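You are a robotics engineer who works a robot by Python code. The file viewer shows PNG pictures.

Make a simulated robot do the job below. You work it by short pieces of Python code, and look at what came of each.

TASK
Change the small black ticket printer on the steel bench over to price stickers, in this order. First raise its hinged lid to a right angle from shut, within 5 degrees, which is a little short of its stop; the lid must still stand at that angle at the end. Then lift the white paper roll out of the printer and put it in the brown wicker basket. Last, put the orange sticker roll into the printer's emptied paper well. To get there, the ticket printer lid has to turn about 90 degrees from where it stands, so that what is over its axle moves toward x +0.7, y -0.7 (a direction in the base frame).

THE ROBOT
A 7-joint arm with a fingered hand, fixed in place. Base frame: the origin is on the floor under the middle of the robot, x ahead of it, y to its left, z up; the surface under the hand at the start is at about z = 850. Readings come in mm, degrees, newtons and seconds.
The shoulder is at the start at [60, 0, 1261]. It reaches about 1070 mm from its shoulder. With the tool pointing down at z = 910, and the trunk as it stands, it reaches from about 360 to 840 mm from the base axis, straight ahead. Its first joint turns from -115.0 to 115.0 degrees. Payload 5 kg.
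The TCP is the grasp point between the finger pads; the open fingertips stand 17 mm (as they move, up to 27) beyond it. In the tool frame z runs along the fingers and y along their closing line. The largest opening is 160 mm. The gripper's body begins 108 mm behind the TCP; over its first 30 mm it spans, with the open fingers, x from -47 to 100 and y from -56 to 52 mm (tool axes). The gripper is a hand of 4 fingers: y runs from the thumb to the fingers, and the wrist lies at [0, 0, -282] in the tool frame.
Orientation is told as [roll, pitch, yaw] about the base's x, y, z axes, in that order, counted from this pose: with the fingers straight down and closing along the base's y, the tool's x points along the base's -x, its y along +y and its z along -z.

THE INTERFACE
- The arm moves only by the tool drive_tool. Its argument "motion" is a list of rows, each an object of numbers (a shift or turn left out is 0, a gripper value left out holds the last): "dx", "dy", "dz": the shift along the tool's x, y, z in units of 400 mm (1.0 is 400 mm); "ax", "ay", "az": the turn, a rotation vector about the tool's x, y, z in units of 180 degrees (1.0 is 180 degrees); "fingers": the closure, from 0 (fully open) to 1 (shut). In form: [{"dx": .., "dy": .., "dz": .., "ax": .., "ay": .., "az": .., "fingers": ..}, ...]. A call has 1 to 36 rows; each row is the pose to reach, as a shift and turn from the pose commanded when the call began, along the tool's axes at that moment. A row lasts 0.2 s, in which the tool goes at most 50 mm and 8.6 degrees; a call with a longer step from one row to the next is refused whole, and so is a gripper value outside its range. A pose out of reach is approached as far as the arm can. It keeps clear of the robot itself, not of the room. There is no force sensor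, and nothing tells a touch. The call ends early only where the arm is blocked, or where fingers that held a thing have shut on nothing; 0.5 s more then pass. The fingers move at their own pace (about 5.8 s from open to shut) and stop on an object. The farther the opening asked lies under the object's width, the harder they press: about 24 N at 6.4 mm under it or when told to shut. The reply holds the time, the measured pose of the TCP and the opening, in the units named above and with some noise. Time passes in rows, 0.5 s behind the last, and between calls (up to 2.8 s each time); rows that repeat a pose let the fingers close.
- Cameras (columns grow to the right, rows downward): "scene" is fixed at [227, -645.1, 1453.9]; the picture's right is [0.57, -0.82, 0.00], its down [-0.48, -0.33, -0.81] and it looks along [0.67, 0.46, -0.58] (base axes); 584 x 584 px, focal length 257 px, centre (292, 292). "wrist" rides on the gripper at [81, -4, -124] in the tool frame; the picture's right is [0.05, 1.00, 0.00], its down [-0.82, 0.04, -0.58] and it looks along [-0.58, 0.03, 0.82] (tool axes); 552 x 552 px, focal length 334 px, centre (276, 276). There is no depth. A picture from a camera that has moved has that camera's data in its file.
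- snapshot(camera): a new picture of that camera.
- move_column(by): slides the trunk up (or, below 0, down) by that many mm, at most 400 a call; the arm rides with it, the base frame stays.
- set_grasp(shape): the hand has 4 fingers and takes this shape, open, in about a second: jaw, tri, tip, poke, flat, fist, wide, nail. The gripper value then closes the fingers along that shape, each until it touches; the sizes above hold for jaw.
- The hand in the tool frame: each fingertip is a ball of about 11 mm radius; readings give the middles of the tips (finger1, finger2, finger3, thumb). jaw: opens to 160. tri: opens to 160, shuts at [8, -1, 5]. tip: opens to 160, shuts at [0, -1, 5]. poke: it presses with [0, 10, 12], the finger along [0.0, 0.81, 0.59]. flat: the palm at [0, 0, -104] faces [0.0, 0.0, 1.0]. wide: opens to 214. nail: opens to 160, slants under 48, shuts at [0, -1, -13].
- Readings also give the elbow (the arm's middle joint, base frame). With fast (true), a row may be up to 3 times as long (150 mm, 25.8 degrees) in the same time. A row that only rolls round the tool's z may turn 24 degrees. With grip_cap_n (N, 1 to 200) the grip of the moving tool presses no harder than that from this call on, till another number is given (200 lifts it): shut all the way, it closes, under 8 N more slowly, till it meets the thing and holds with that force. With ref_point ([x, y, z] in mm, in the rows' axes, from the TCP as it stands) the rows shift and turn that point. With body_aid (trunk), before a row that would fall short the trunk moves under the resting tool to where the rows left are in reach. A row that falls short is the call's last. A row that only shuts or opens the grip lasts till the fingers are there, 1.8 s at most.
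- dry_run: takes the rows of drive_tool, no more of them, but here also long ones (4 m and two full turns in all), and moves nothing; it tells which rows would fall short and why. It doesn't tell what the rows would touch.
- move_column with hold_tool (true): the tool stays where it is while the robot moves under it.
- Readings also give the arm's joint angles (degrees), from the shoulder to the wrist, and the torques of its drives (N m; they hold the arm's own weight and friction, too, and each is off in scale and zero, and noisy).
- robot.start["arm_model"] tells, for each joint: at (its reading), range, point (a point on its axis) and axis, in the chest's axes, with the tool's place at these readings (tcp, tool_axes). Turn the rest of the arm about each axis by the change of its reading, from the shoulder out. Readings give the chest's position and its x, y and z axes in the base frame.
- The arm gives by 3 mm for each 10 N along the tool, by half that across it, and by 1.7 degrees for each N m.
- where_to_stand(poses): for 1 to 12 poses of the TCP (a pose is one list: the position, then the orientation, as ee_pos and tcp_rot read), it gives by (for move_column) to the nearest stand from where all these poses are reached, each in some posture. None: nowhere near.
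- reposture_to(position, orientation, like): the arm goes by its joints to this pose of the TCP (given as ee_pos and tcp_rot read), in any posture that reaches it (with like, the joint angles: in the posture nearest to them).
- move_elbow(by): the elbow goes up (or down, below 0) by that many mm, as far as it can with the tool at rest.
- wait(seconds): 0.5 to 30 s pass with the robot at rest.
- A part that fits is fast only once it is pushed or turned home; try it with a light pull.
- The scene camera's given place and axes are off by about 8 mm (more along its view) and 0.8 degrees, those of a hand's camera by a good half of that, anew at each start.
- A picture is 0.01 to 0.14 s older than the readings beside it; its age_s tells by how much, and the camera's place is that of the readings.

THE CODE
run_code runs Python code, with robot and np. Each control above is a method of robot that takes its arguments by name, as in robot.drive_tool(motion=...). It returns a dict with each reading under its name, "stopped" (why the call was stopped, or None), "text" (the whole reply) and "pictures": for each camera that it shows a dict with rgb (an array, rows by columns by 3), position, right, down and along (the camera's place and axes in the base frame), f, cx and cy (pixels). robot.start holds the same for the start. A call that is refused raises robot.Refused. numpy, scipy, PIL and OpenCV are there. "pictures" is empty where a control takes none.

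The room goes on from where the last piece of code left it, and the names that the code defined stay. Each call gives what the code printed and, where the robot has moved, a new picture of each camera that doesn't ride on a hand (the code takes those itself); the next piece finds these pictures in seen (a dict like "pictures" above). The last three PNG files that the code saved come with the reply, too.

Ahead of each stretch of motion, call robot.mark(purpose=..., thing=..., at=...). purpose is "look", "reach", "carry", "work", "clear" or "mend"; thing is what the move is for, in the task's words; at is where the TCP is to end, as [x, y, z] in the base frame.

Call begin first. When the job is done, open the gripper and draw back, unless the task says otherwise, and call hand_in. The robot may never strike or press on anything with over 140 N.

Request:
begin()

```text
The code runs in /workdir/runs/start0.
t: 0.0
ee_pos: [453.8, -301.6, 1295.6]
tcp_rot: [0.0, 0.1, 0.0]
opening: 160.0
shape: jaw
fingertips: [[29.8, 89.8, 7.2], [-0.4, 89.7, 7.0], [-30.2, 90.0, 6.9], [1.1, -93.1, 4.0]]
joint angles: [60.5, 10.8, 26.4, 94.3, -31.8, 90.7, -150.1]
joint torques: [-0.41, -24.82, 0.11, -11.15, 0.1, 0.11, -0.19]
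elbow: [127.8, -84.9, 1634.1]
trunk travel left (down, up): [-870.0, 120.0]
chest position: [-0.5, -0.5, 1260.2]
chest axes: [[1.0, 0.0002, 0.0], [-0.0002, 1.0, 0.0], [0.0, 0.0, 1.0]]
at 0 s; pictures: scene
```

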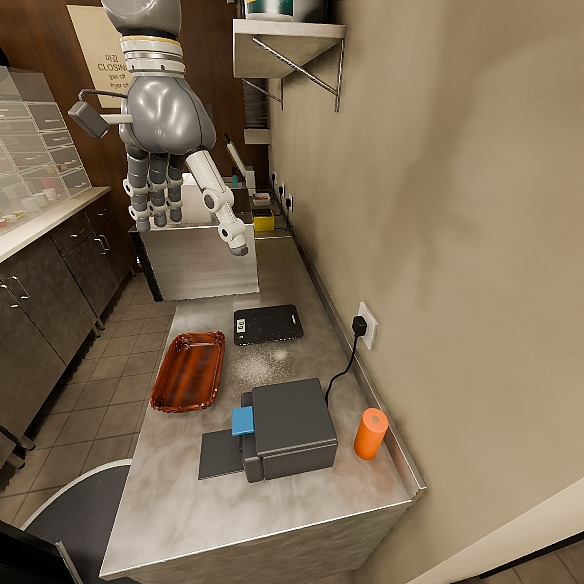

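```python
from PIL import Image
import cv2, json
print({k:v for k,v in robot.start.items() if k not in('pictures','text')})
s=robot.snapshot(camera='scene'); w=robot.snapshot(camera='wrist')
S0=s['pictures']['scene']; W0=w['pictures']['wrist']
for p in (S0,W0): print({k:v for k,v in p.items() if k!='rgb'})
def save(p,name,box=None,scale=2):
    im=Image.fromarray(np.asarray(p['rgb'] if isinstance(p,dict) else p).astype(np.uint8))
    if box: im=im.crop(box)
    im=im.resize((int(im.width*scale),int(im.height*scale)),Image.LANCZOS); im.save(name)
save(S0,'s0.png',(130,280,430,530),4); save(W0,'w0.png')
```

```text
{'stopped': None, 't': 0.0, 'ee_pos': [453.8, -301.6, 1295.6], 'tcp_rot': [0.0, 0.1, 0.0], 'opening': 160.0, 'shape': 'jaw', 'fingertips': [[29.8, 89.8, 7.2], [-0.4, 89.7, 7.0], [-30.2, 90.0, 6.9], [1.1, -93.1, 4.0]], 'joint angles': [60.5, 10.8, 26.4, 94.3, -31.8, 90.7, -150.1], 'joint torques': [-0.41, -24.82, 0.11, -11.15, 0.1, 0.11, -0.19], 'elbow': [127.8, -84.9, 1634.1], 'trunk travel left (down, up)': [-870.0, 120.0], 'chest position': [-0.5, -0.5, 1260.2], 'chest axes': [[1.0, 0.0002, 0.0], [-0.0002, 1.0, 0.0], [0.0, 0.0, 1.0]], 'arm_model': {'at': [60.47, 10.77, 26.44, 94.33, -31.76, 90.68, -150.07], 'range': [[-112.0, 112.0], [-18.0, 155.0], [-147.0, 147.0], [2.0, 147.0], [-164.0, 164.0], [-164.0, 164.0], [-172.0, 172.0]], 'point': [[60.0, 0.0, -99.9], [60.0, 0.0, 0.1], [70.6, -18.8, 114.1], [128.1, -84.5, 373.5], [236.2, -159.4, 381.4], [453.2, -301.6, 317.0], [453.2, -301.6, 247.0]], 'axis': [[0.0, 0.0, -1.0], [0.8701, 0.4929, 0.0], [0.0921, -0.1626, 0.9824], [0.5634, 0.822, 0.0832], [0.8117, -0.532, -0.241], [0.7507, 0.4318, -0.5001], [0.0002, -0.0001, -1.0]], 'slides': [False, False, False, False, False, False, False], 'tcp': [453.3, -301.7, 35.3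], 'tool_axes': [[-1.0, 0.0004, -0.0002], [0.0004, 1.0, -0.0001], [0.0002, -0.0001, -1.0]]}}
{'position': array([ 227. , -645.1, 1453.9]), 'right': array([ 0.5714, -0.8207,  0.    ]), 'down': array([-0.4779, -0.3328, -0.8129]), 'along': array([ 0.6672,  0.4645, -0.5823]), 'f': 257.0, 'cx': 292.0, 'cy': 292.0, 'age_s': 0.051}
{'position': array([ 371.5, -305.9, 1418.2]), 'right': array([-5.040e-02,  9.988e-01, -8.000e-04]), 'down': array([0.8151, 0.0416, 0.5778]), 'along': array([ 0.577 ,  0.0284, -0.8162]), 'f': 333.9, 'cx': 276.0, 'cy': 276.0, 'age_s': 0.042}
at 0 s; pictures: s0.png, w0.png
```

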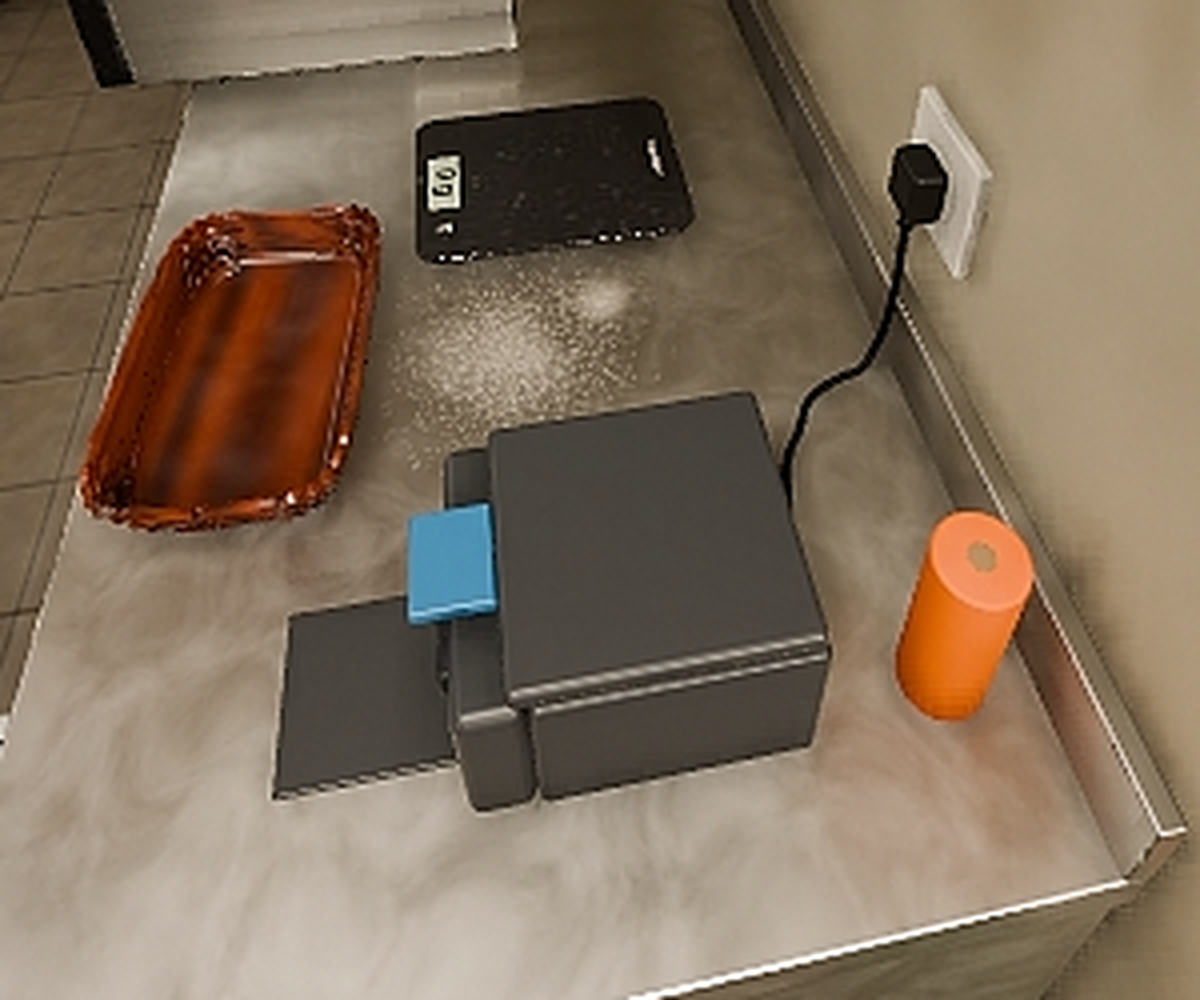

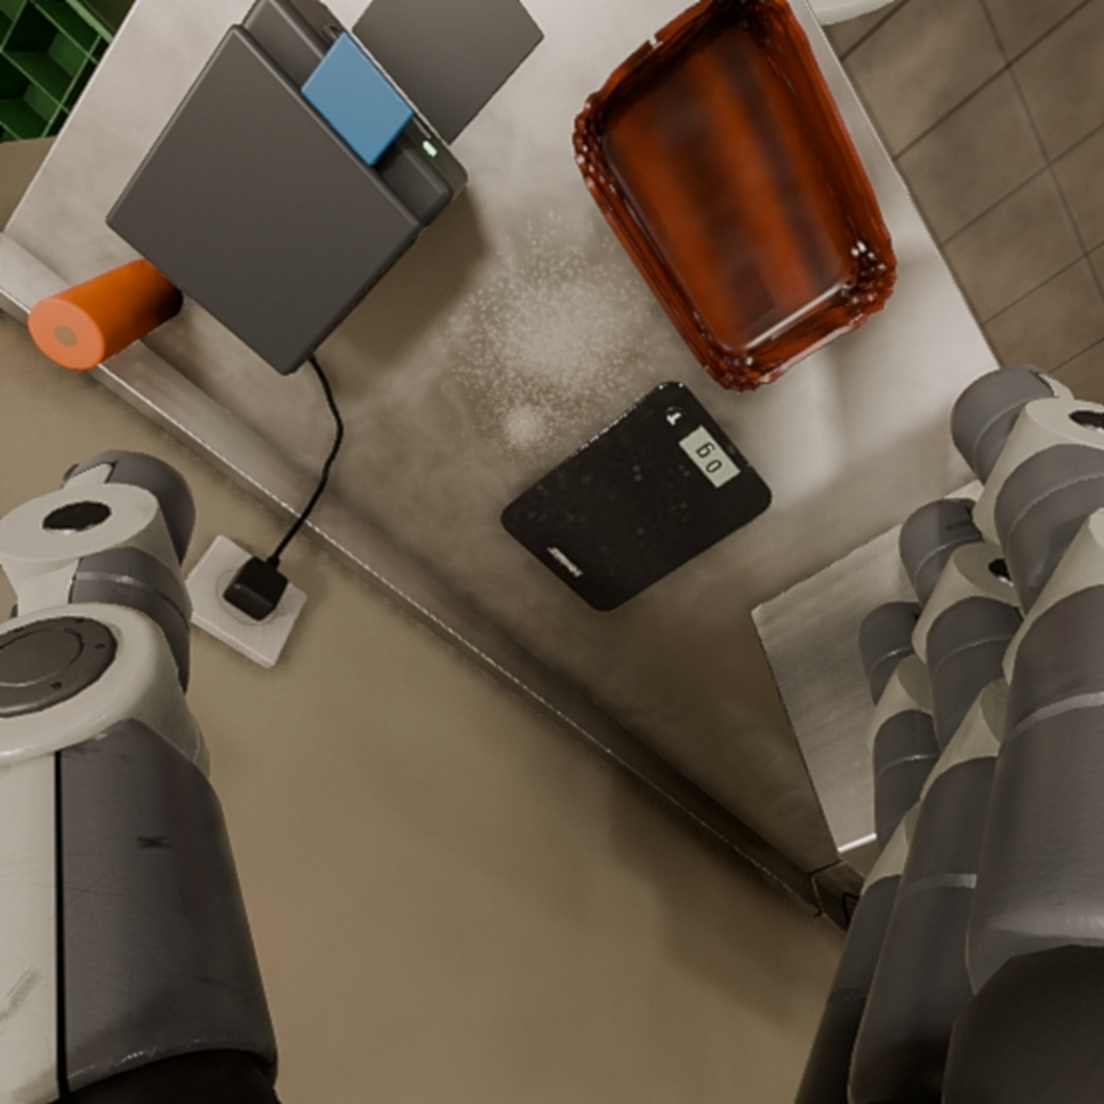

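```python
def snap(cam,n=4):
    ps=[robot.snapshot(camera=cam)['pictures'][cam] for i in range(n)]
    p=dict(ps[-1]); p['rgb']=np.mean([np.asarray(q['rgb'],float) for q in ps],0)
    for k in('position','right','down','along'): p[k]=np.mean([q[k] for q in ps],0)
    return p
S0=snap('scene',6); W0=snap('wrist',6)
from PIL import ImageDraw
def zoom(p,name,box,scale=6,gamma=1.0,pts=None,grid=20,lines=None):
    a=(255*(np.clip(np.asarray(p['rgb'],float),0,255)/255)**gamma).astype(np.uint8)
    im=Image.fromarray(a).crop(box); im=im.resize((im.width*scale,im.height*scale),Image.BICUBIC)
    d=ImageDraw.Draw(im)
    if grid:
        for x in range(-(-box[0]//grid)*grid,box[2],grid):
            X=(x-box[0])*scale; d.line([(X,0),(X,10)],fill=(255,255,0)); d.text((X+2,10),str(x),fill=(255,255,0))
            for y in range(-(-box[1]//grid)*grid,box[3],grid):
                Y=(y-box[1])*scale; d.line([(X-2,Y),(X+2,Y)],fill=(0,255,0)); d.line([(X,Y-2),(X,Y+2)],fill=(0,255,0))
        for y in range(-(-box[1]//grid)*grid,box[3],grid):
            Y=(y-box[1])*scale; d.line([(0,Y),(10,Y)],fill=(255,255,0)); d.text((12,Y-4),str(y),fill=(255,255,0))
    if pts is not None:
        for P in pts:
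            u,v=proj(p,P); X=(u-box[0])*scale; Y=(v-box[1])*scale; d.ellipse([X-2,Y-2,X+2,Y+2],outline=(255,0,255))
    if lines is not None:
        for A,B in lines:
            a=(proj(p,A)-box[:2])*scale; b=(proj(p,B)-box[:2])*scale; d.line([tuple(a),tuple(b)],fill=(0,255,255))
    im.save(name)
def ray(p,uv):
    d=p['along']+p['right']*(uv[0]-p['cx'])/p['f']+p['down']*(uv[1]-p['cy'])/p['f']; return d/np.linalg.norm(d)
def proj(p,P):
    q=np.asarray(P,float)-p['position']; z=q@p['along']; return np.array([p['cx']+p['f']*(q@p['right'])/z,p['cy']+p['f']*(q@p['down'])/z])
def onz(p,uv,z):
    d=ray(p,uv); return p['position']+d*(z-p['position'][2])/d[2]
def tri(obs):
    A=np.zeros((3,3));b=np.zeros(3)
    for p,uv in obs:
        d=ray(p,uv);M=np.eye(3)-np.outer(d,d);A+=M;b+=M@p['position']
    P=np.linalg.solve(A,b); return P,[np.round(proj(p,P)-uv,1) for p,uv in obs]
np.set_printoptions(precision=2,suppress=True,linewidth=160)
zoom(S0,'s0.png',(190,365,400,495),6,0.75); zoom(W0,'w0.png',(0,0,280,200),5,0.75)
```

```text
at 0 s; pictures: s0.png, w0.png
```

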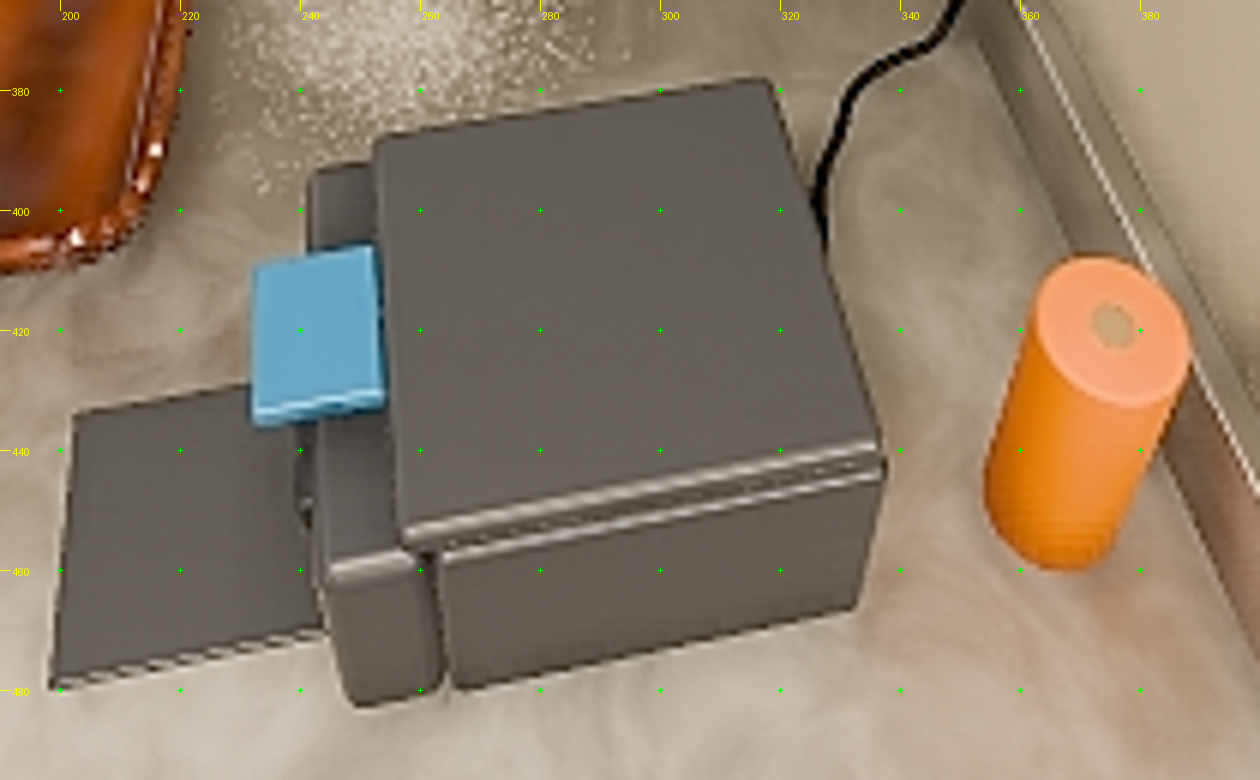

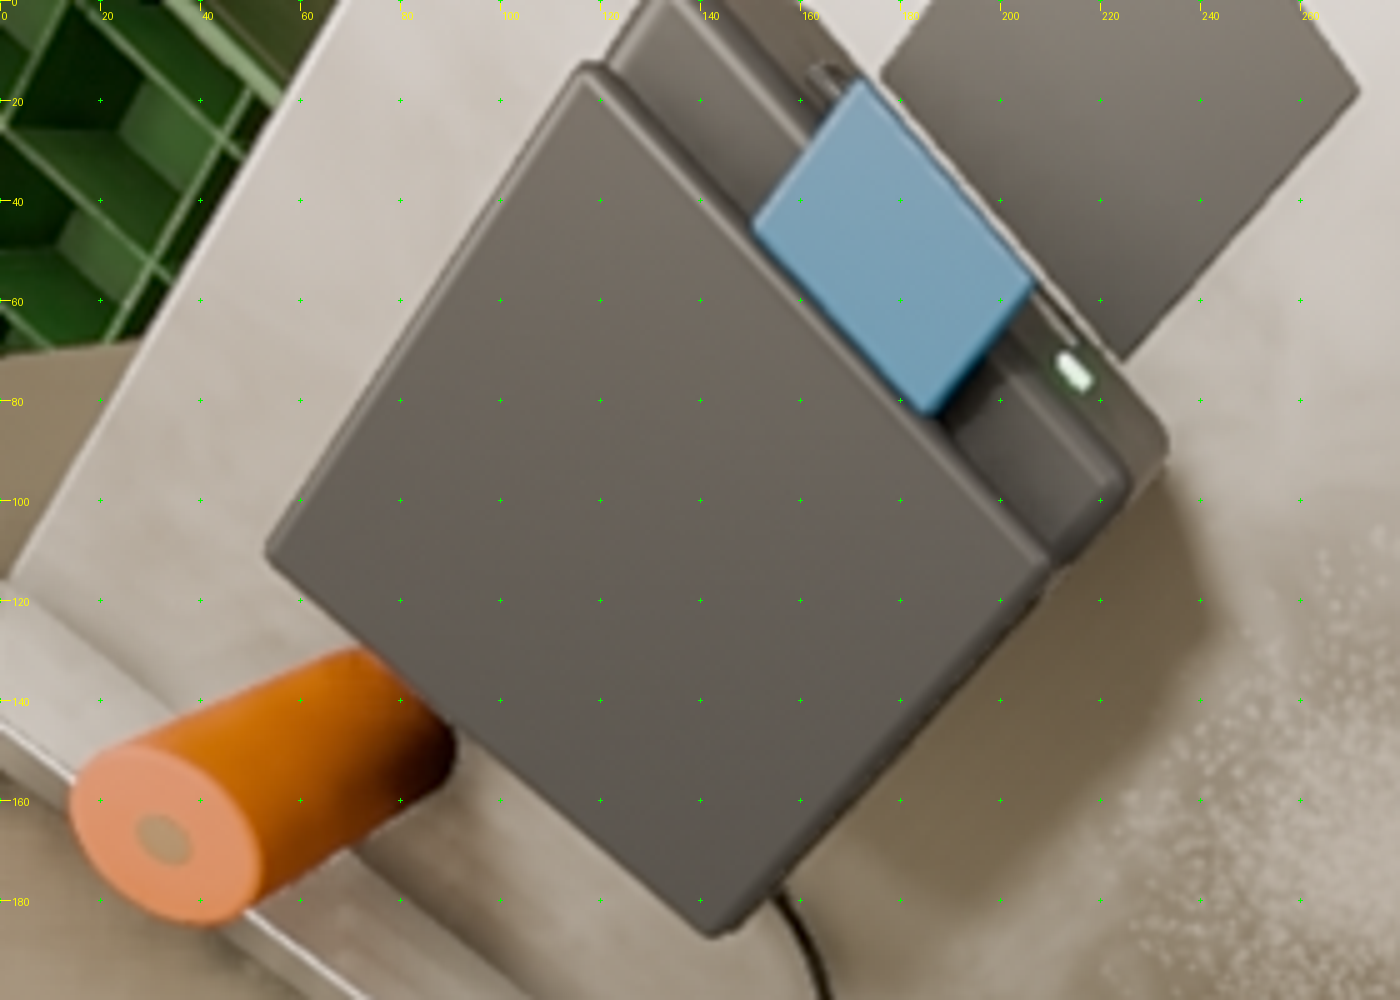

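```python
M={'lidFfar':((252.3,387.5),(209,112)),'lidRfar':((318,377.7),(142,187.5)),'lidRnear':((336.3,438.5),(53,110)),'lidFnear':((256.5,453.5),(116.5,12)),
'tabFfar':((232,409.5),(206.5,56.5)),'tabRfar':((252,405.7),(185.5,83)),'tabRnear':((253.8,430.5),(150.3,45)),'tabFnear':((232,434),(172,15.5)),
'orange':((375.3,419.2),(32.7,167.8)),'tray':((202.3,433.7),(272,18.2)),'disp':((240.8,325.7),(355,228.5)),'logo':((293.7,319),(282,281)),'flour':((280.7,354.6),(262.5,213))}
T={}
for k,(a,b) in M.items():
    P,e=tri([(S0,a),(W0,b)]);T[k]=P;print(k,P,e)
zoom(S0,'s0.png',(140,290,440,520),4,0.75); zoom(W0,'w0.png',(230,0,510,320),4,0.75)
zoom(S0,'s1.png',(60,0,360,300),4,0.75,pts=[np.array(robot.start['ee_pos'])+np.array([-1,1,-1])*np.array(t) for t in robot.start['fingertips']])
```

```text
lidFfar [ 449.14 -385.65  963.43] [array([-0.2,  0.1]), array([-0.2,  0.3])]
lidRfar [ 553.32 -488.12  959.36] [array([-0.4,  0.4]), array([-0.3,  0.8])]
lidRnear [ 458.69 -581.47  958.88] [array([-0.7,  0.7]), array([-0.4,  1.4])]
lidFnear [ 356.31 -478.88  961.55] [array([-0.2,  0.1]), array([-0.1,  0.4])]
tabFfar [ 390.65 -384.77  960.7 ] [array([ 0.3, -0.2]), array([ 0.2, -0.7])]
tabRfar [ 419.13 -411.95  960.43] [array([-0., -0.]), array([-0.,  0.])]
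tabRnear [ 383.88 -447.91  959.96] [array([-0.1,  0.1]), array([-0.1,  0.3])]
tabFnear [ 355.87 -419.57  961.25] [array([ 0., -0.]), array([-0. , -0.1])]
orange [ 530.37 -627.98  966.38] [array([-0.5,  0.5]), array([-0.4,  0.9])]
tray [ 347.49 -312.66  849.62] [array([ 0.3, -0.2]), array([ 0.2, -0.7])]
disp [ 646.41 -146.78  866.4 ] [array([ 0.2, -0.2]), array([ 0.2, -0.5])]
logo [ 770.76 -273.9   869.54] [array([ 0.1, -0.1]), array([ 0. , -0.2])]
flour [ 635.18 -318.45  846.52] [array([-0.2,  0.2]), array([-0.2,  0.4])]
at 0 s; pictures: s0.png, w0.png, s1.png
```

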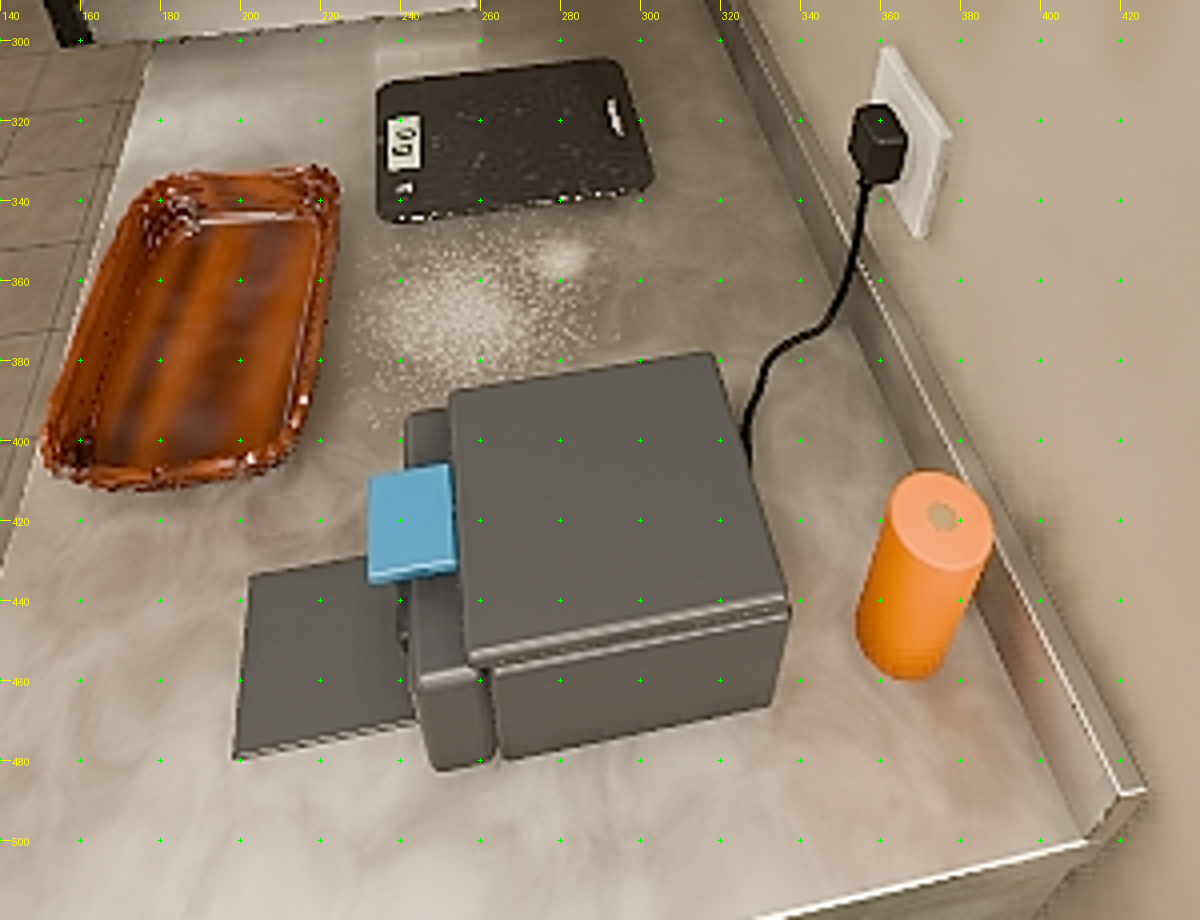

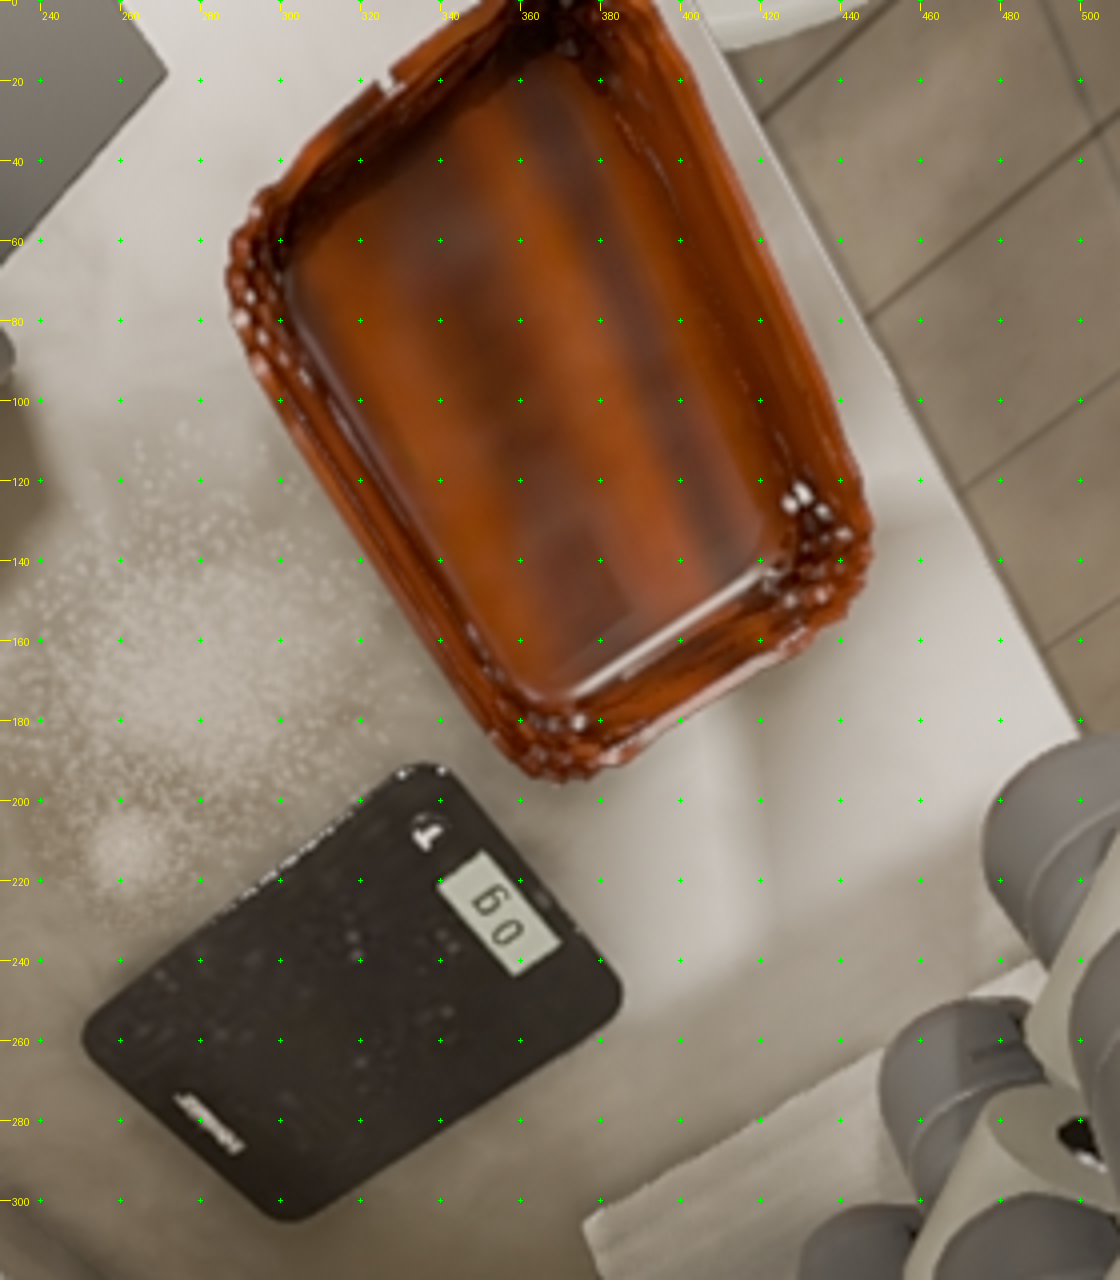

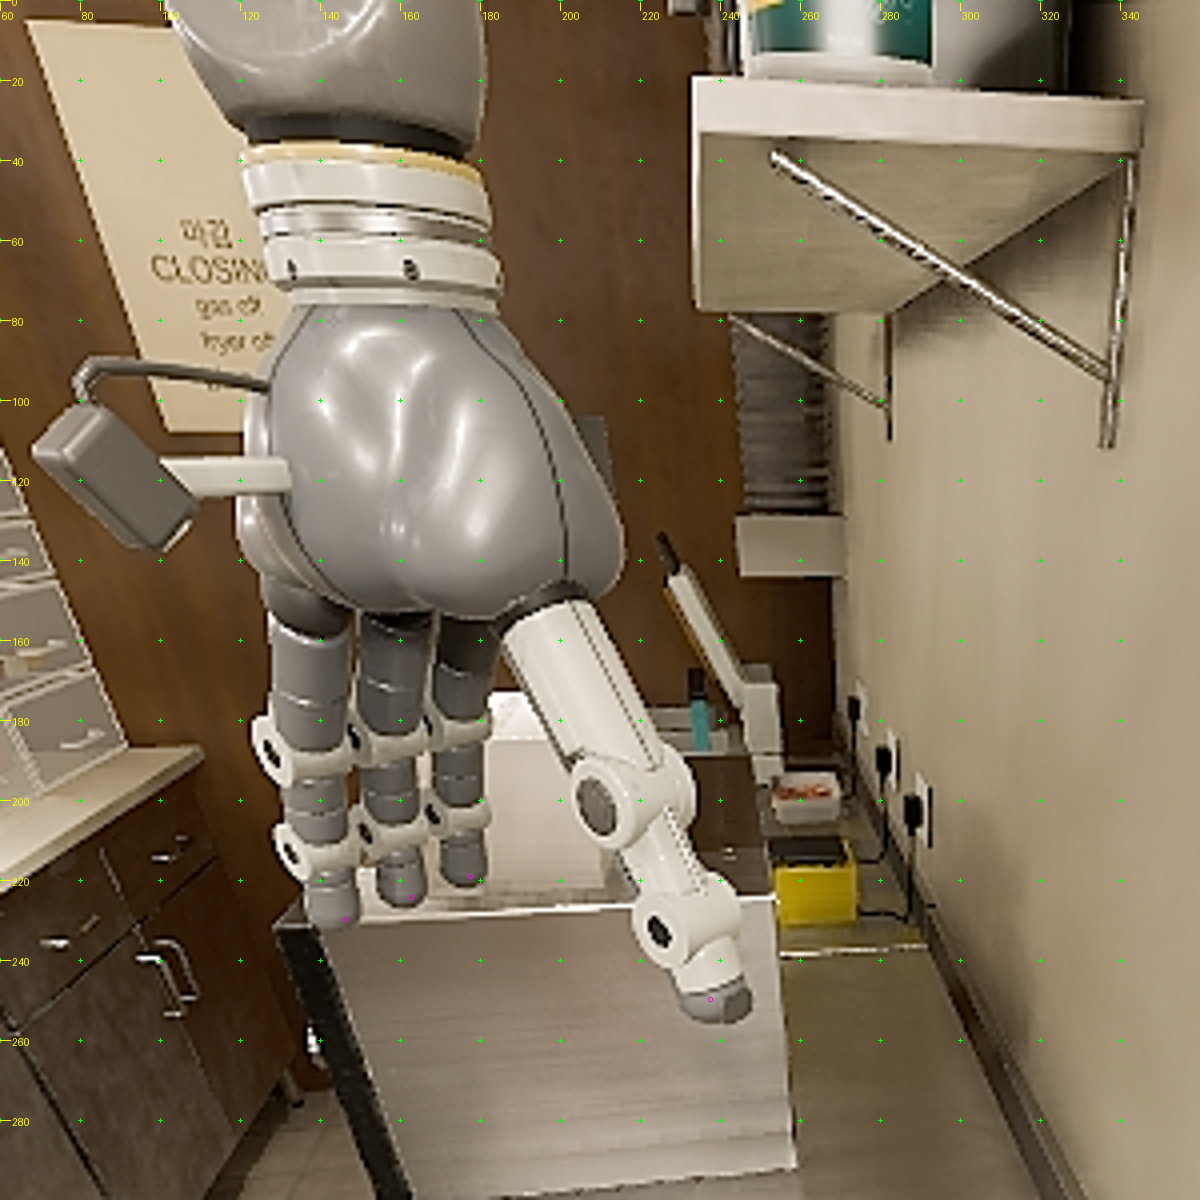

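```python
O=(T['lidRfar']+T['lidRnear'])/2; O[2]=0
U=(T['lidRfar']+T['lidRnear']-T['lidFfar']-T['lidFnear']);U[2]=0;U/=np.linalg.norm(U);Z=np.array([0,0,1.]);V=np.cross(Z,U)
F=np.c_[U,V,Z]
L=lambda P:F.T@(np.asarray(P,float)-O); B=lambda q:O+F@np.asarray(q,float)
print(O,U,V)
for k in T: print(k,L(T[k]))
print('shoulder',L([60,0,1261]),'cam',L(S0['position']),'tcp',L(robot.start['ee_pos']))
for n,uv in {'rearbottom':(332.5,466.5),'midbottom':(265.5,480),'frontbottom':(247.5,483),'traynear':(198,480),'benchcorner':(411.5,500.5),'splashfoot':(352,375),'splashfoot2':(316,290),'benchfront':(99,577),'benchfront2':(178,301),'orangebottom':(365.5,449)}.items(): print(n,L(onz(S0,uv,848)))
for n,(a,b) in {'socket':((361.5,301.5),(153.5,299)),'socket2':((377.5,323),(91,304)),'socket3':((369.5,349.5),(111,267.5)),'socket1b':((361.5,301.5),(136,334)),'notch':((179,412),(326,21)),'benchcorner':((411.5,500.5),(2,116))}.items():
    P,e=tri([(S0,a),(W0,b)]);print(n,L(P),e)
for uv in [(150,406),(178,335),(223,332),(212,407)]: print('basket',onz(S0,uv,895),L(onz(S0,uv,895)))
for uv in [(287,60),(368,195),(448,145),(380,-12)]: print('basketW',onz(W0,uv,895),L(onz(W0,uv,895)))
for uv in [(362.3,417),(388.3,423),(372,407.3),(378,432.5)]: print('or',L(onz(S0,uv,966)))
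for uv in [(14,160),(52.3,173),(25,149),(41,185)]: print('orW',L(onz(W0,uv,966)))
def onplane(p,uv,n,P0):
    d=ray(p,uv); return p['position']+d*((np.asarray(P0)-p['position'])@n)/(d@n)
for n,uv in {'housingtopfront':(244,460),'housingtop':(259,457.5),'bodytop':(264,457.5),'bodytoprear':(337,443.5),'lidbot':(258,457),'lidtop':(258,453)}.items(): print(n,L(onplane(S0,uv,V,B([0,-66,0]))))
for n,uv in {'tabbot':(232.5,436.2),'tabtop':(232.5,433.5)}.items(): print(n,L(onplane(S0,uv,V,B([0,-25,0]))))
print(L(tri([(S0,(241,393.5)),(W0,(225.5,96))])[0]))
```

```text
[ 506.   -534.79    0.  ] [ 0.71 -0.7   0.  ] [ 0.7   0.71 -0.  ]
lidFfar [-145.43   65.78  963.43]
lidRfar [  0.69  66.46 959.36]
lidRnear [ -0.69 -66.46 958.88]
lidFnear [-145.63  -65.78  961.55]
tabFfar [-187.56   25.2   960.7 ]
tabRfar [-148.2    25.97  960.43]
tabRnear [-147.88  -24.38  959.96]
tabFnear [-187.72  -23.99  961.25]
orange [ 82.95 -48.97 966.38]
tray [-268.99   45.97  849.62]
disp [-173.71  374.29  866.4 ]
logo [  4.09 371.68 869.54]
flour [-60.74 244.54 846.52]
shoulder [-693.29   65.32 1261.  ] cam [-120.29 -274.85 1453.9 ] tcp [-201.34  128.72 1295.6 ]
rearbottom [  2.67 -70.58 848.  ]
midbottom [-136.65  -69.34  848.  ]
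frontbottom [-172.33  -67.97  848.  ]
traynear [-269.66  -45.02  848.  ]
benchcorner [ 132.8  -152.23  848.  ]
splashfoot [125.06 135.88 848.  ]
splashfoot2 [131.06 553.43 848.  ]
benchfront [-409.65 -152.54  848.  ]
benchfront2 [-411.72  577.74  848.  ]
orangebottom [ 83.92 -51.17 848.  ]
socket [ 119.72  185.66 1043.01] [array([-8.2,  8.5]), array([-9.3, 17.6])]
socket2 [ 148.88  118.22 1052.88] [array([-0.6,  0.8]), array([-0.6,  1.5])]
socket3 [140.6  110.26 975.31] [array([-0.4,  0.5]), array([-0.4,  1. ])]
socket1b [ 140.89  192.43 1061.19] [array([-0.1,  0.2]), array([-0.2,  0.4])]
notch [-320.26   95.48  872.58] [array([ 1.2, -0.6]), array([ 1.1, -2.4])]
benchcorner [ 133.86 -151.62  839.98] [array([-0.8,  0.9]), array([-0.4,  1.4])]
basket [ 309.69 -188.48  895.  ] [-383.31  107.47  895.  ]
basket [486.71 -43.75 895.  ] [-359.64  334.89  895.  ]
basket [ 573.47 -145.95  895.  ] [-226.07  323.49  895.  ]
basket [ 389.75 -307.74  895.  ] [-242.47   79.24  895.  ]
basketW [ 392.63 -290.78  895.  ] [-252.38   93.3   895.  ]
basketW [ 571.34 -145.37  895.  ] [-227.99  322.4   895.  ]
basketW [487.47 -41.83 895.  ] [-360.46  336.8   895.  ]
basketW [ 315.09 -185.08  895.  ] [-381.86  113.69  895.  ]
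or [ 61.57 -39.37 966.  ]
or [105.62 -59.31 966.  ]
or [ 88.62 -24.1  966.  ]
or [ 78.44 -72.25 966.  ]
orW [ 89.86 -70.89 966.  ]
orW [ 68.81 -28.18 966.  ]
orW [ 64.94 -67.34 966.  ]
orW [ 96.56 -30.73 966.  ]
housingtopfront [-168.5   -66.    946.97]
housingtop [-142.14  -66.    945.1 ]
bodytop [-133.44  -66.    941.15]
bodytoprear [  4.28 -66.   938.94]
lidbot [-143.71  -66.    947.85]
lidtop [-142.53  -66.    963.25]
tabbot [-187.68  -25.    954.89]
tabtop [-186.39  -25.    964.66]
[-170.93   67.37  946.48]
at 0 s; pictures: none, as the robot has not moved
```

```python
from scipy.spatial.transform import Rotation as Rot, Slerp, RotationSpline
from scipy.interpolate import PchipInterpolator, CubicSpline
from scipy.optimize import least_squares
R0=np.diag([-1.,1,-1])
def Rof(rpy): return Rot.from_euler('xyz',rpy,degrees=True).as_matrix()@R0
def rpyof(R): return Rot.from_matrix(R@R0.T).as_euler('xyz',degrees=True)
def rot(a,deg): a=np.asarray(a,float); return Rot.from_rotvec(a/np.linalg.norm(a)*np.radians(deg)).as_matrix()
cmd={'p':np.array([453.3,-301.8,1295.6]),'R':R0.copy(),'g':0.0}
def path(wps,step=35,ang=6.5,nmin=2,ease=True):
    "wps: list of (pos,R,closure or None); smooth path from the commanded pose"
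    P=[cmd['p']];Rs=[cmd['R']];G=[cmd['g']]
    for p,R,g in wps: P.append(np.asarray(p,float));Rs.append(R);G.append(G[-1] if g is None else g)
    s=[0]
    for i in range(1,len(P)): s.append(s[-1]+max(np.linalg.norm(P[i]-P[i-1])/step,np.degrees(Rot.from_matrix(Rs[i-1].T@Rs[i]).magnitude())/ang,1e-2))
    s=np.array(s);n=max(nmin,int(np.ceil(s[-1]))+(2 if ease else 0))
    w=np.ones(n)
    if ease and n>=4: w[0]=w[-1]=0.33;w[1]=w[-2]=0.7
    t=np.clip(np.cumsum(w)/w.sum()*s[-1],0,s[-1])
    fp=PchipInterpolator(s,np.array(P));fr=Slerp(s,Rot.from_matrix(np.array(Rs)))
    return [(fp(x),fr(x).as_matrix(),float(np.interp(x,s,G))) for x in t]
def rows(poses):
    out=[]
    for p,R,g in poses:
        d=cmd['R'].T@(p-cmd['p'])/400; a=Rot.from_matrix(cmd['R'].T@R).as_rotvec()/np.pi
        r=dict(dx=d[0],dy=d[1],dz=d[2],ax=a[0],ay=a[1],az=a[2])
        if g is not None: r['fingers']=min(1,max(0,g))
        out.append({k:float(v) for k,v in r.items()})
    return out
def show(r):
    print('stopped',r['stopped'],'t',r['t'],'L',L(r['ee_pos']),'rot',r['tcp_rot'],'open',r['opening'],'\n err',F.T@(np.array(r['ee_pos'])-cmd['p']),np.degrees(F.T@Rot.from_matrix(Rof(r['tcp_rot'])@cmd['R'].T).as_rotvec()),'\n tips',r['fingertips'],'\n q',r['joint angles'],'tau',r['joint torques'],'chest',r['chest position'])
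def go(poses,**kw):
    global last
    r=robot.drive_tool(motion=rows(poses),**kw); last=r
    cmd['p'],cmd['R']=np.array(poses[-1][0]),poses[-1][1]
    if poses[-1][2] is not None: cmd['g']=poses[-1][2]
    show(r)
    if r['stopped']: print(r['text'])
    return r
AM=robot.start['arm_model']
def fk(q,cz=1260.2):
    R=np.eye(3);t=np.zeros(3);pts=[];axs=[]
    for i in range(7):
        p=np.array(AM['point'][i]);a=np.array(AM['axis'][i]);pts.append(R@p+t);axs.append(R@a)
        Ri=rot(a,q[i]-AM['at'][i]); t=t+R@(p-Ri@p); R=R@Ri
    c=np.array([0,0,cz]); return R@np.array(AM['tcp'])+t+c,R@np.array(AM['tool_axes']).T,np.array(pts)+c,np.array(axs)
for uv in [(346,25),(345,38),(337,111)]: print('shelf',L(onplane(S0,uv,U,B([145,0,0]))))
sv=L(onplane(S0,(345,38),U,B([145,0,0])))[1]; print(L(onplane(S0,(233,33),V,B([0,sv,0]))))
Rl=np.c_[-U,V,-Z]
Rlid=lambda tilt: rot(V,-tilt)@Rl
print(F.T@Rlid(45))
g0=B([-177,0,957])
pre=g0-Rlid(45)[:,2]*70
pp=path([(pre,Rlid(45),0.5)]);print(len(pp))
H=np.array([-2,0,953.])
def arc(th,g0,H): return B(H)+rot(V,th)@(g0-B(H))
ar=[(arc(t,g0,H),Rlid(45-t*0.45),None) for t in range(0,91,10)]
print(robot.dry_run(motion=rows(pp+ar))['text'])
```

```text
shelf [ 145.    504.89 1604.57]
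shelf [ 145.    504.03 1583.51]
shelf [ 145.    517.62 1447.28]
[-106.05  504.03 1584.01]
[[-0.71 -0.    0.71]
 [ 0.    1.    0.  ]
 [-0.71  0.   -0.71]]
12
would fall short: row 10, 11, 12 (row 10: joint 4 at its end (1 is at the shoulder); short by 11.0 mm and 2.0 degrees; another posture of the arm reaches the last pose; with body_aid the robot looks for a place from which the rows are in reach)
fingertips at the last pose, as now bent (base frame): [[550.0, -452.0, 1119.0], [571.0, -473.0, 1121.0], [592.0, -494.0, 1124.0], [443.0, -602.0, 1124.0]]
at 0 s; pictures: scene
```

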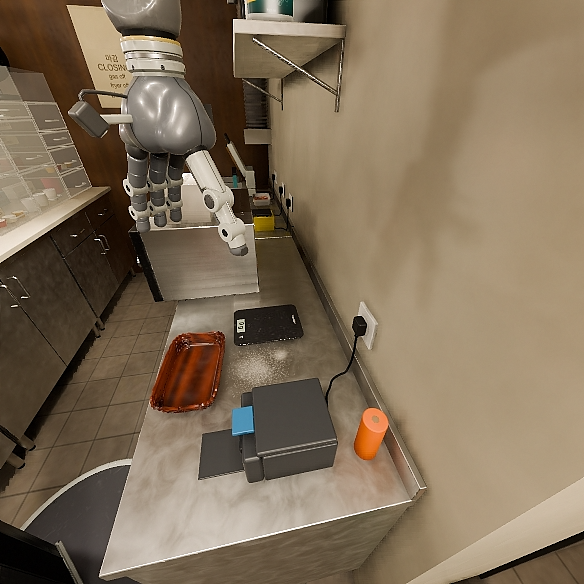

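```python
q=np.array(AM['at'])
for a in (2,10,20,30,60,120,140,147):
    q[3]=a; _,_,pts,_=fk(q); print(a,np.linalg.norm(pts[5]-pts[1]))
for tilt in (25,30,35):
    pre=g0-Rlid(tilt)[:,2]*65
    pp=path([(pre,Rlid(tilt),0.5)])
    ar=[(arc(t,g0,H),Rlid(tilt-t*(tilt-5)/90),None) for t in range(0,91,10)]
    d=robot.dry_run(motion=rows(pp+ar));print(tilt,d['text'])
print({k:v for k,v in d.items() if k not in('pictures','text')})
def Ror(az,pitch):
    z=rot(Z,-az)@V; y=np.cross(z,Z); R=np.c_[Z,y,z]; return rot(y,-pitch)@R
for az in (10,15,20,25,30):
  for pitch in (0,15,30):
    R=Ror(az,pitch); print(az,pitch,F.T@R[:,2],robot.where_to_stand(poses=[[*map(float,B([83,-49,915])),*map(float,rpyof(R))]])['text'])
```

```text
2 781.100024868774
10 783.7636861288879
20 781.7241925445444
30 773.7356750394569
60 714.9073807243856
120 458.436868287435
140 341.08189741033465
147 297.36967335819264
25 every row is in reach
fingertips at the last pose, as now bent (base frame): [[550.0, -452.0, 1119.0], [571.0, -473.0, 1121.0], [592.0, -494.0, 1124.0], [443.0, -602.0, 1124.0]]
30 every row is in reach
fingertips at the last pose, as now bent (base frame): [[550.0, -452.0, 1119.0], [571.0, -473.0, 1121.0], [592.0, -494.0, 1124.0], [443.0, -602.0, 1124.0]]
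35 every row is in reach
fingertips at the last pose, as now bent (base frame): [[550.0, -452.0, 1119.0], [571.0, -473.0, 1121.0], [592.0, -494.0, 1124.0], [443.0, -602.0, 1124.0]]
{'stopped': None, 'every row is in reach': '', 'fingertips at the last pose, as now bent (base frame)': [[550.0, -452.0, 1119.0], [571.0, -473.0, 1121.0], [592.0, -494.0, 1124.0], [443.0, -602.0, 1124.0]]}
solution.py:74: UserWarning: Gimbal lock detected. Setting third angle to zero since it is not possible to uniquely determine all angles.
10 0 [0.17 0.98 0.  ] by: None
10 15 [ 0.17  0.95 -0.26] by: None
10 30 [ 0.15  0.85 -0.5 ] by: None
15 0 [0.26 0.97 0.  ] by: None
15 15 [ 0.25  0.93 -0.26] by: None
15 30 [ 0.22  0.84 -0.5 ] by: None
20 0 [0.34 0.94 0.  ] by: None
20 15 [ 0.33  0.91 -0.26] by: None
20 30 [ 0.3   0.81 -0.5 ] by: None
25 0 [0.42 0.91 0.  ] by: None
25 15 [ 0.41  0.88 -0.26] by: None
25 30 [ 0.37  0.78 -0.5 ] by: None
30 0 [0.5  0.87 0.  ] by: -300.0
30 15 [ 0.48  0.84 -0.26] by: -200.0
30 30 [ 0.43  0.75 -0.5 ] by: -200.0
at 0 s; pictures: scene
```

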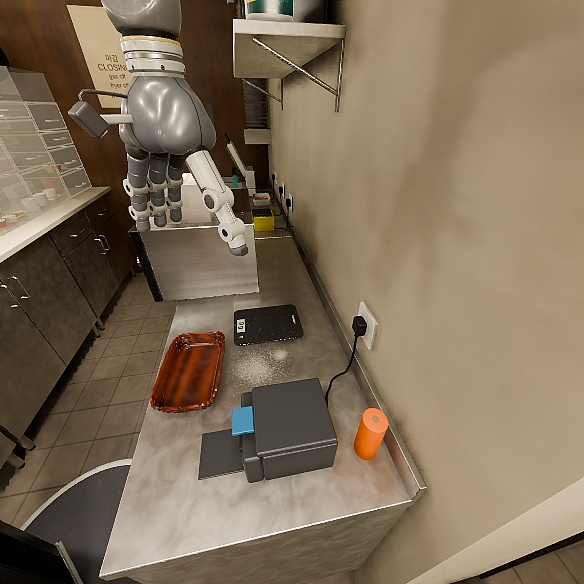

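```python
robot.mark(purpose='reach',thing='ticket printer lid',at=[float(x) for x in g0])
r=robot.set_grasp(shape='tip'); show(r)
pre=g0-Rlid(35)[:,2]*65
r=go(path([(pre,Rlid(35),0.45)]))
S1=snap('scene');W1=snap('wrist');r1=robot.snapshot(camera='wrist');show(r1)
def tipsw(r): return [np.array(r['ee_pos'])+Rof(r['tcp_rot'])@np.array(t) for t in r['fingertips']]
zoom(W1,'w.png',(0,0,552,552),2,0.75,pts=list(T.values())+tipsw(r1),grid=40); zoom(S1,'s.png',(100,250,400,520),4,0.75,pts=tipsw(r1))
```

```text
stopped None t 0.9 L [-201.2   128.58 1295.6 ] rot [0.0, 0.1, 0.0] open 160.0 
 err [0.35 0.35 0.  ] [-0.07  0.07  0.  ] 
 tips [[29.7, 118.0, -9.8], [-0.4, 89.7, 7.0], [-29.9, 118.3, -9.0], [0.3, -92.5, 4.1]] 
 q [60.5, 10.8, 26.4, 94.3, -31.8, 90.7, -150.1] tau [-0.45, -24.93, 0.1, -11.05, 0.12, 0.08, -0.16] chest [-0.4, -0.6, 1260.2]
stopped None t 3.6 L [-214.04   -0.14 1009.7 ] rot [0.2, -34.8, -44.8] open 83.8 
 err [ 0.24 -0.14 -0.54] [0.16 0.2  0.1 ] 
 tips [[30.2, 123.0, -13.9], [0.5, 49.3, 6.5], [-29.9, 122.6, -11.8], [-0.3, -56.0, 3.8]] 
 q [89.1, 25.2, 34.3, 142.4, 19.2, -20.9, -116.1] tau [-0.11, -23.12, 1.77, -6.56, -0.18, -0.86, -0.14] chest [-0.4, -0.5, 1260.2]
Traceback (most recent call last):
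  File "code7", line 6, in <module>
    S1=snap('scene');W1=snap('wrist');r1=robot.snapshot(camera='wrist');show(r1)
                                                                        ~~~~^^^^
  File "code5", line 31, in show
    print('stopped',r['stopped'],'t',r['t'],'L',L(r['ee_pos']),'rot',r['tcp_rot'],'open',r['opening'],'\n err',F.T@(np.array(r['ee_pos'])-cmd['p']),np.degrees(F.T@Rot.from_matrix(Rof(r['tcp_rot'])@cmd['R'].T).as_rotvec()),'\n tips',r['fingertips'],'\n q',r['joint angles'],'tau',r['joint torques'],'chest',r['chest position'])
                                     ~^^^^^
KeyError: 't'
at 4 s; pictures: scene
```

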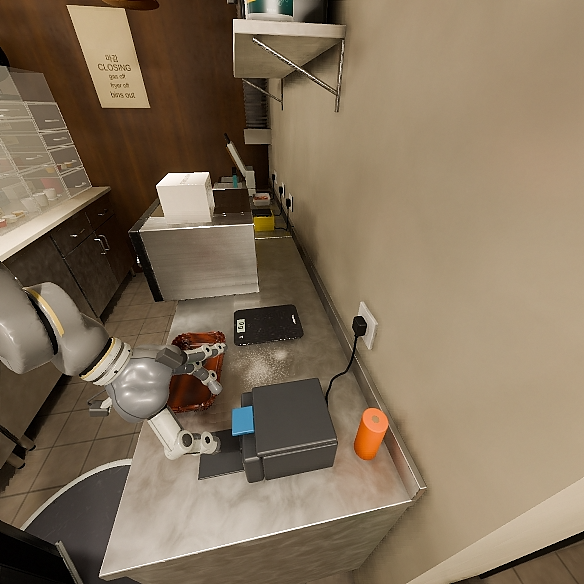

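```python
print(r1.keys(), r1['text'])
def tipsw(r): return [np.array(r['ee_pos'])+Rof(r['tcp_rot'])@np.array(t) for t in r['fingertips']]
r1=last
S1=snap('scene');W1=snap('wrist')
zoom(W1,'w.png',(0,0,552,552),2,0.75,pts=list(T.values())+tipsw(r1),grid=40); zoom(S1,'s.png',(100,300,400,520),4,0.75,pts=tipsw(r1))
zoom(W1,'w2.png',(140,80,420,360),5,0.7)
```

```text
dict_keys(['stopped', 'text', 'taken', 'pictures']) taken
at 4 s; pictures: w.png, s.png, w2.png
```

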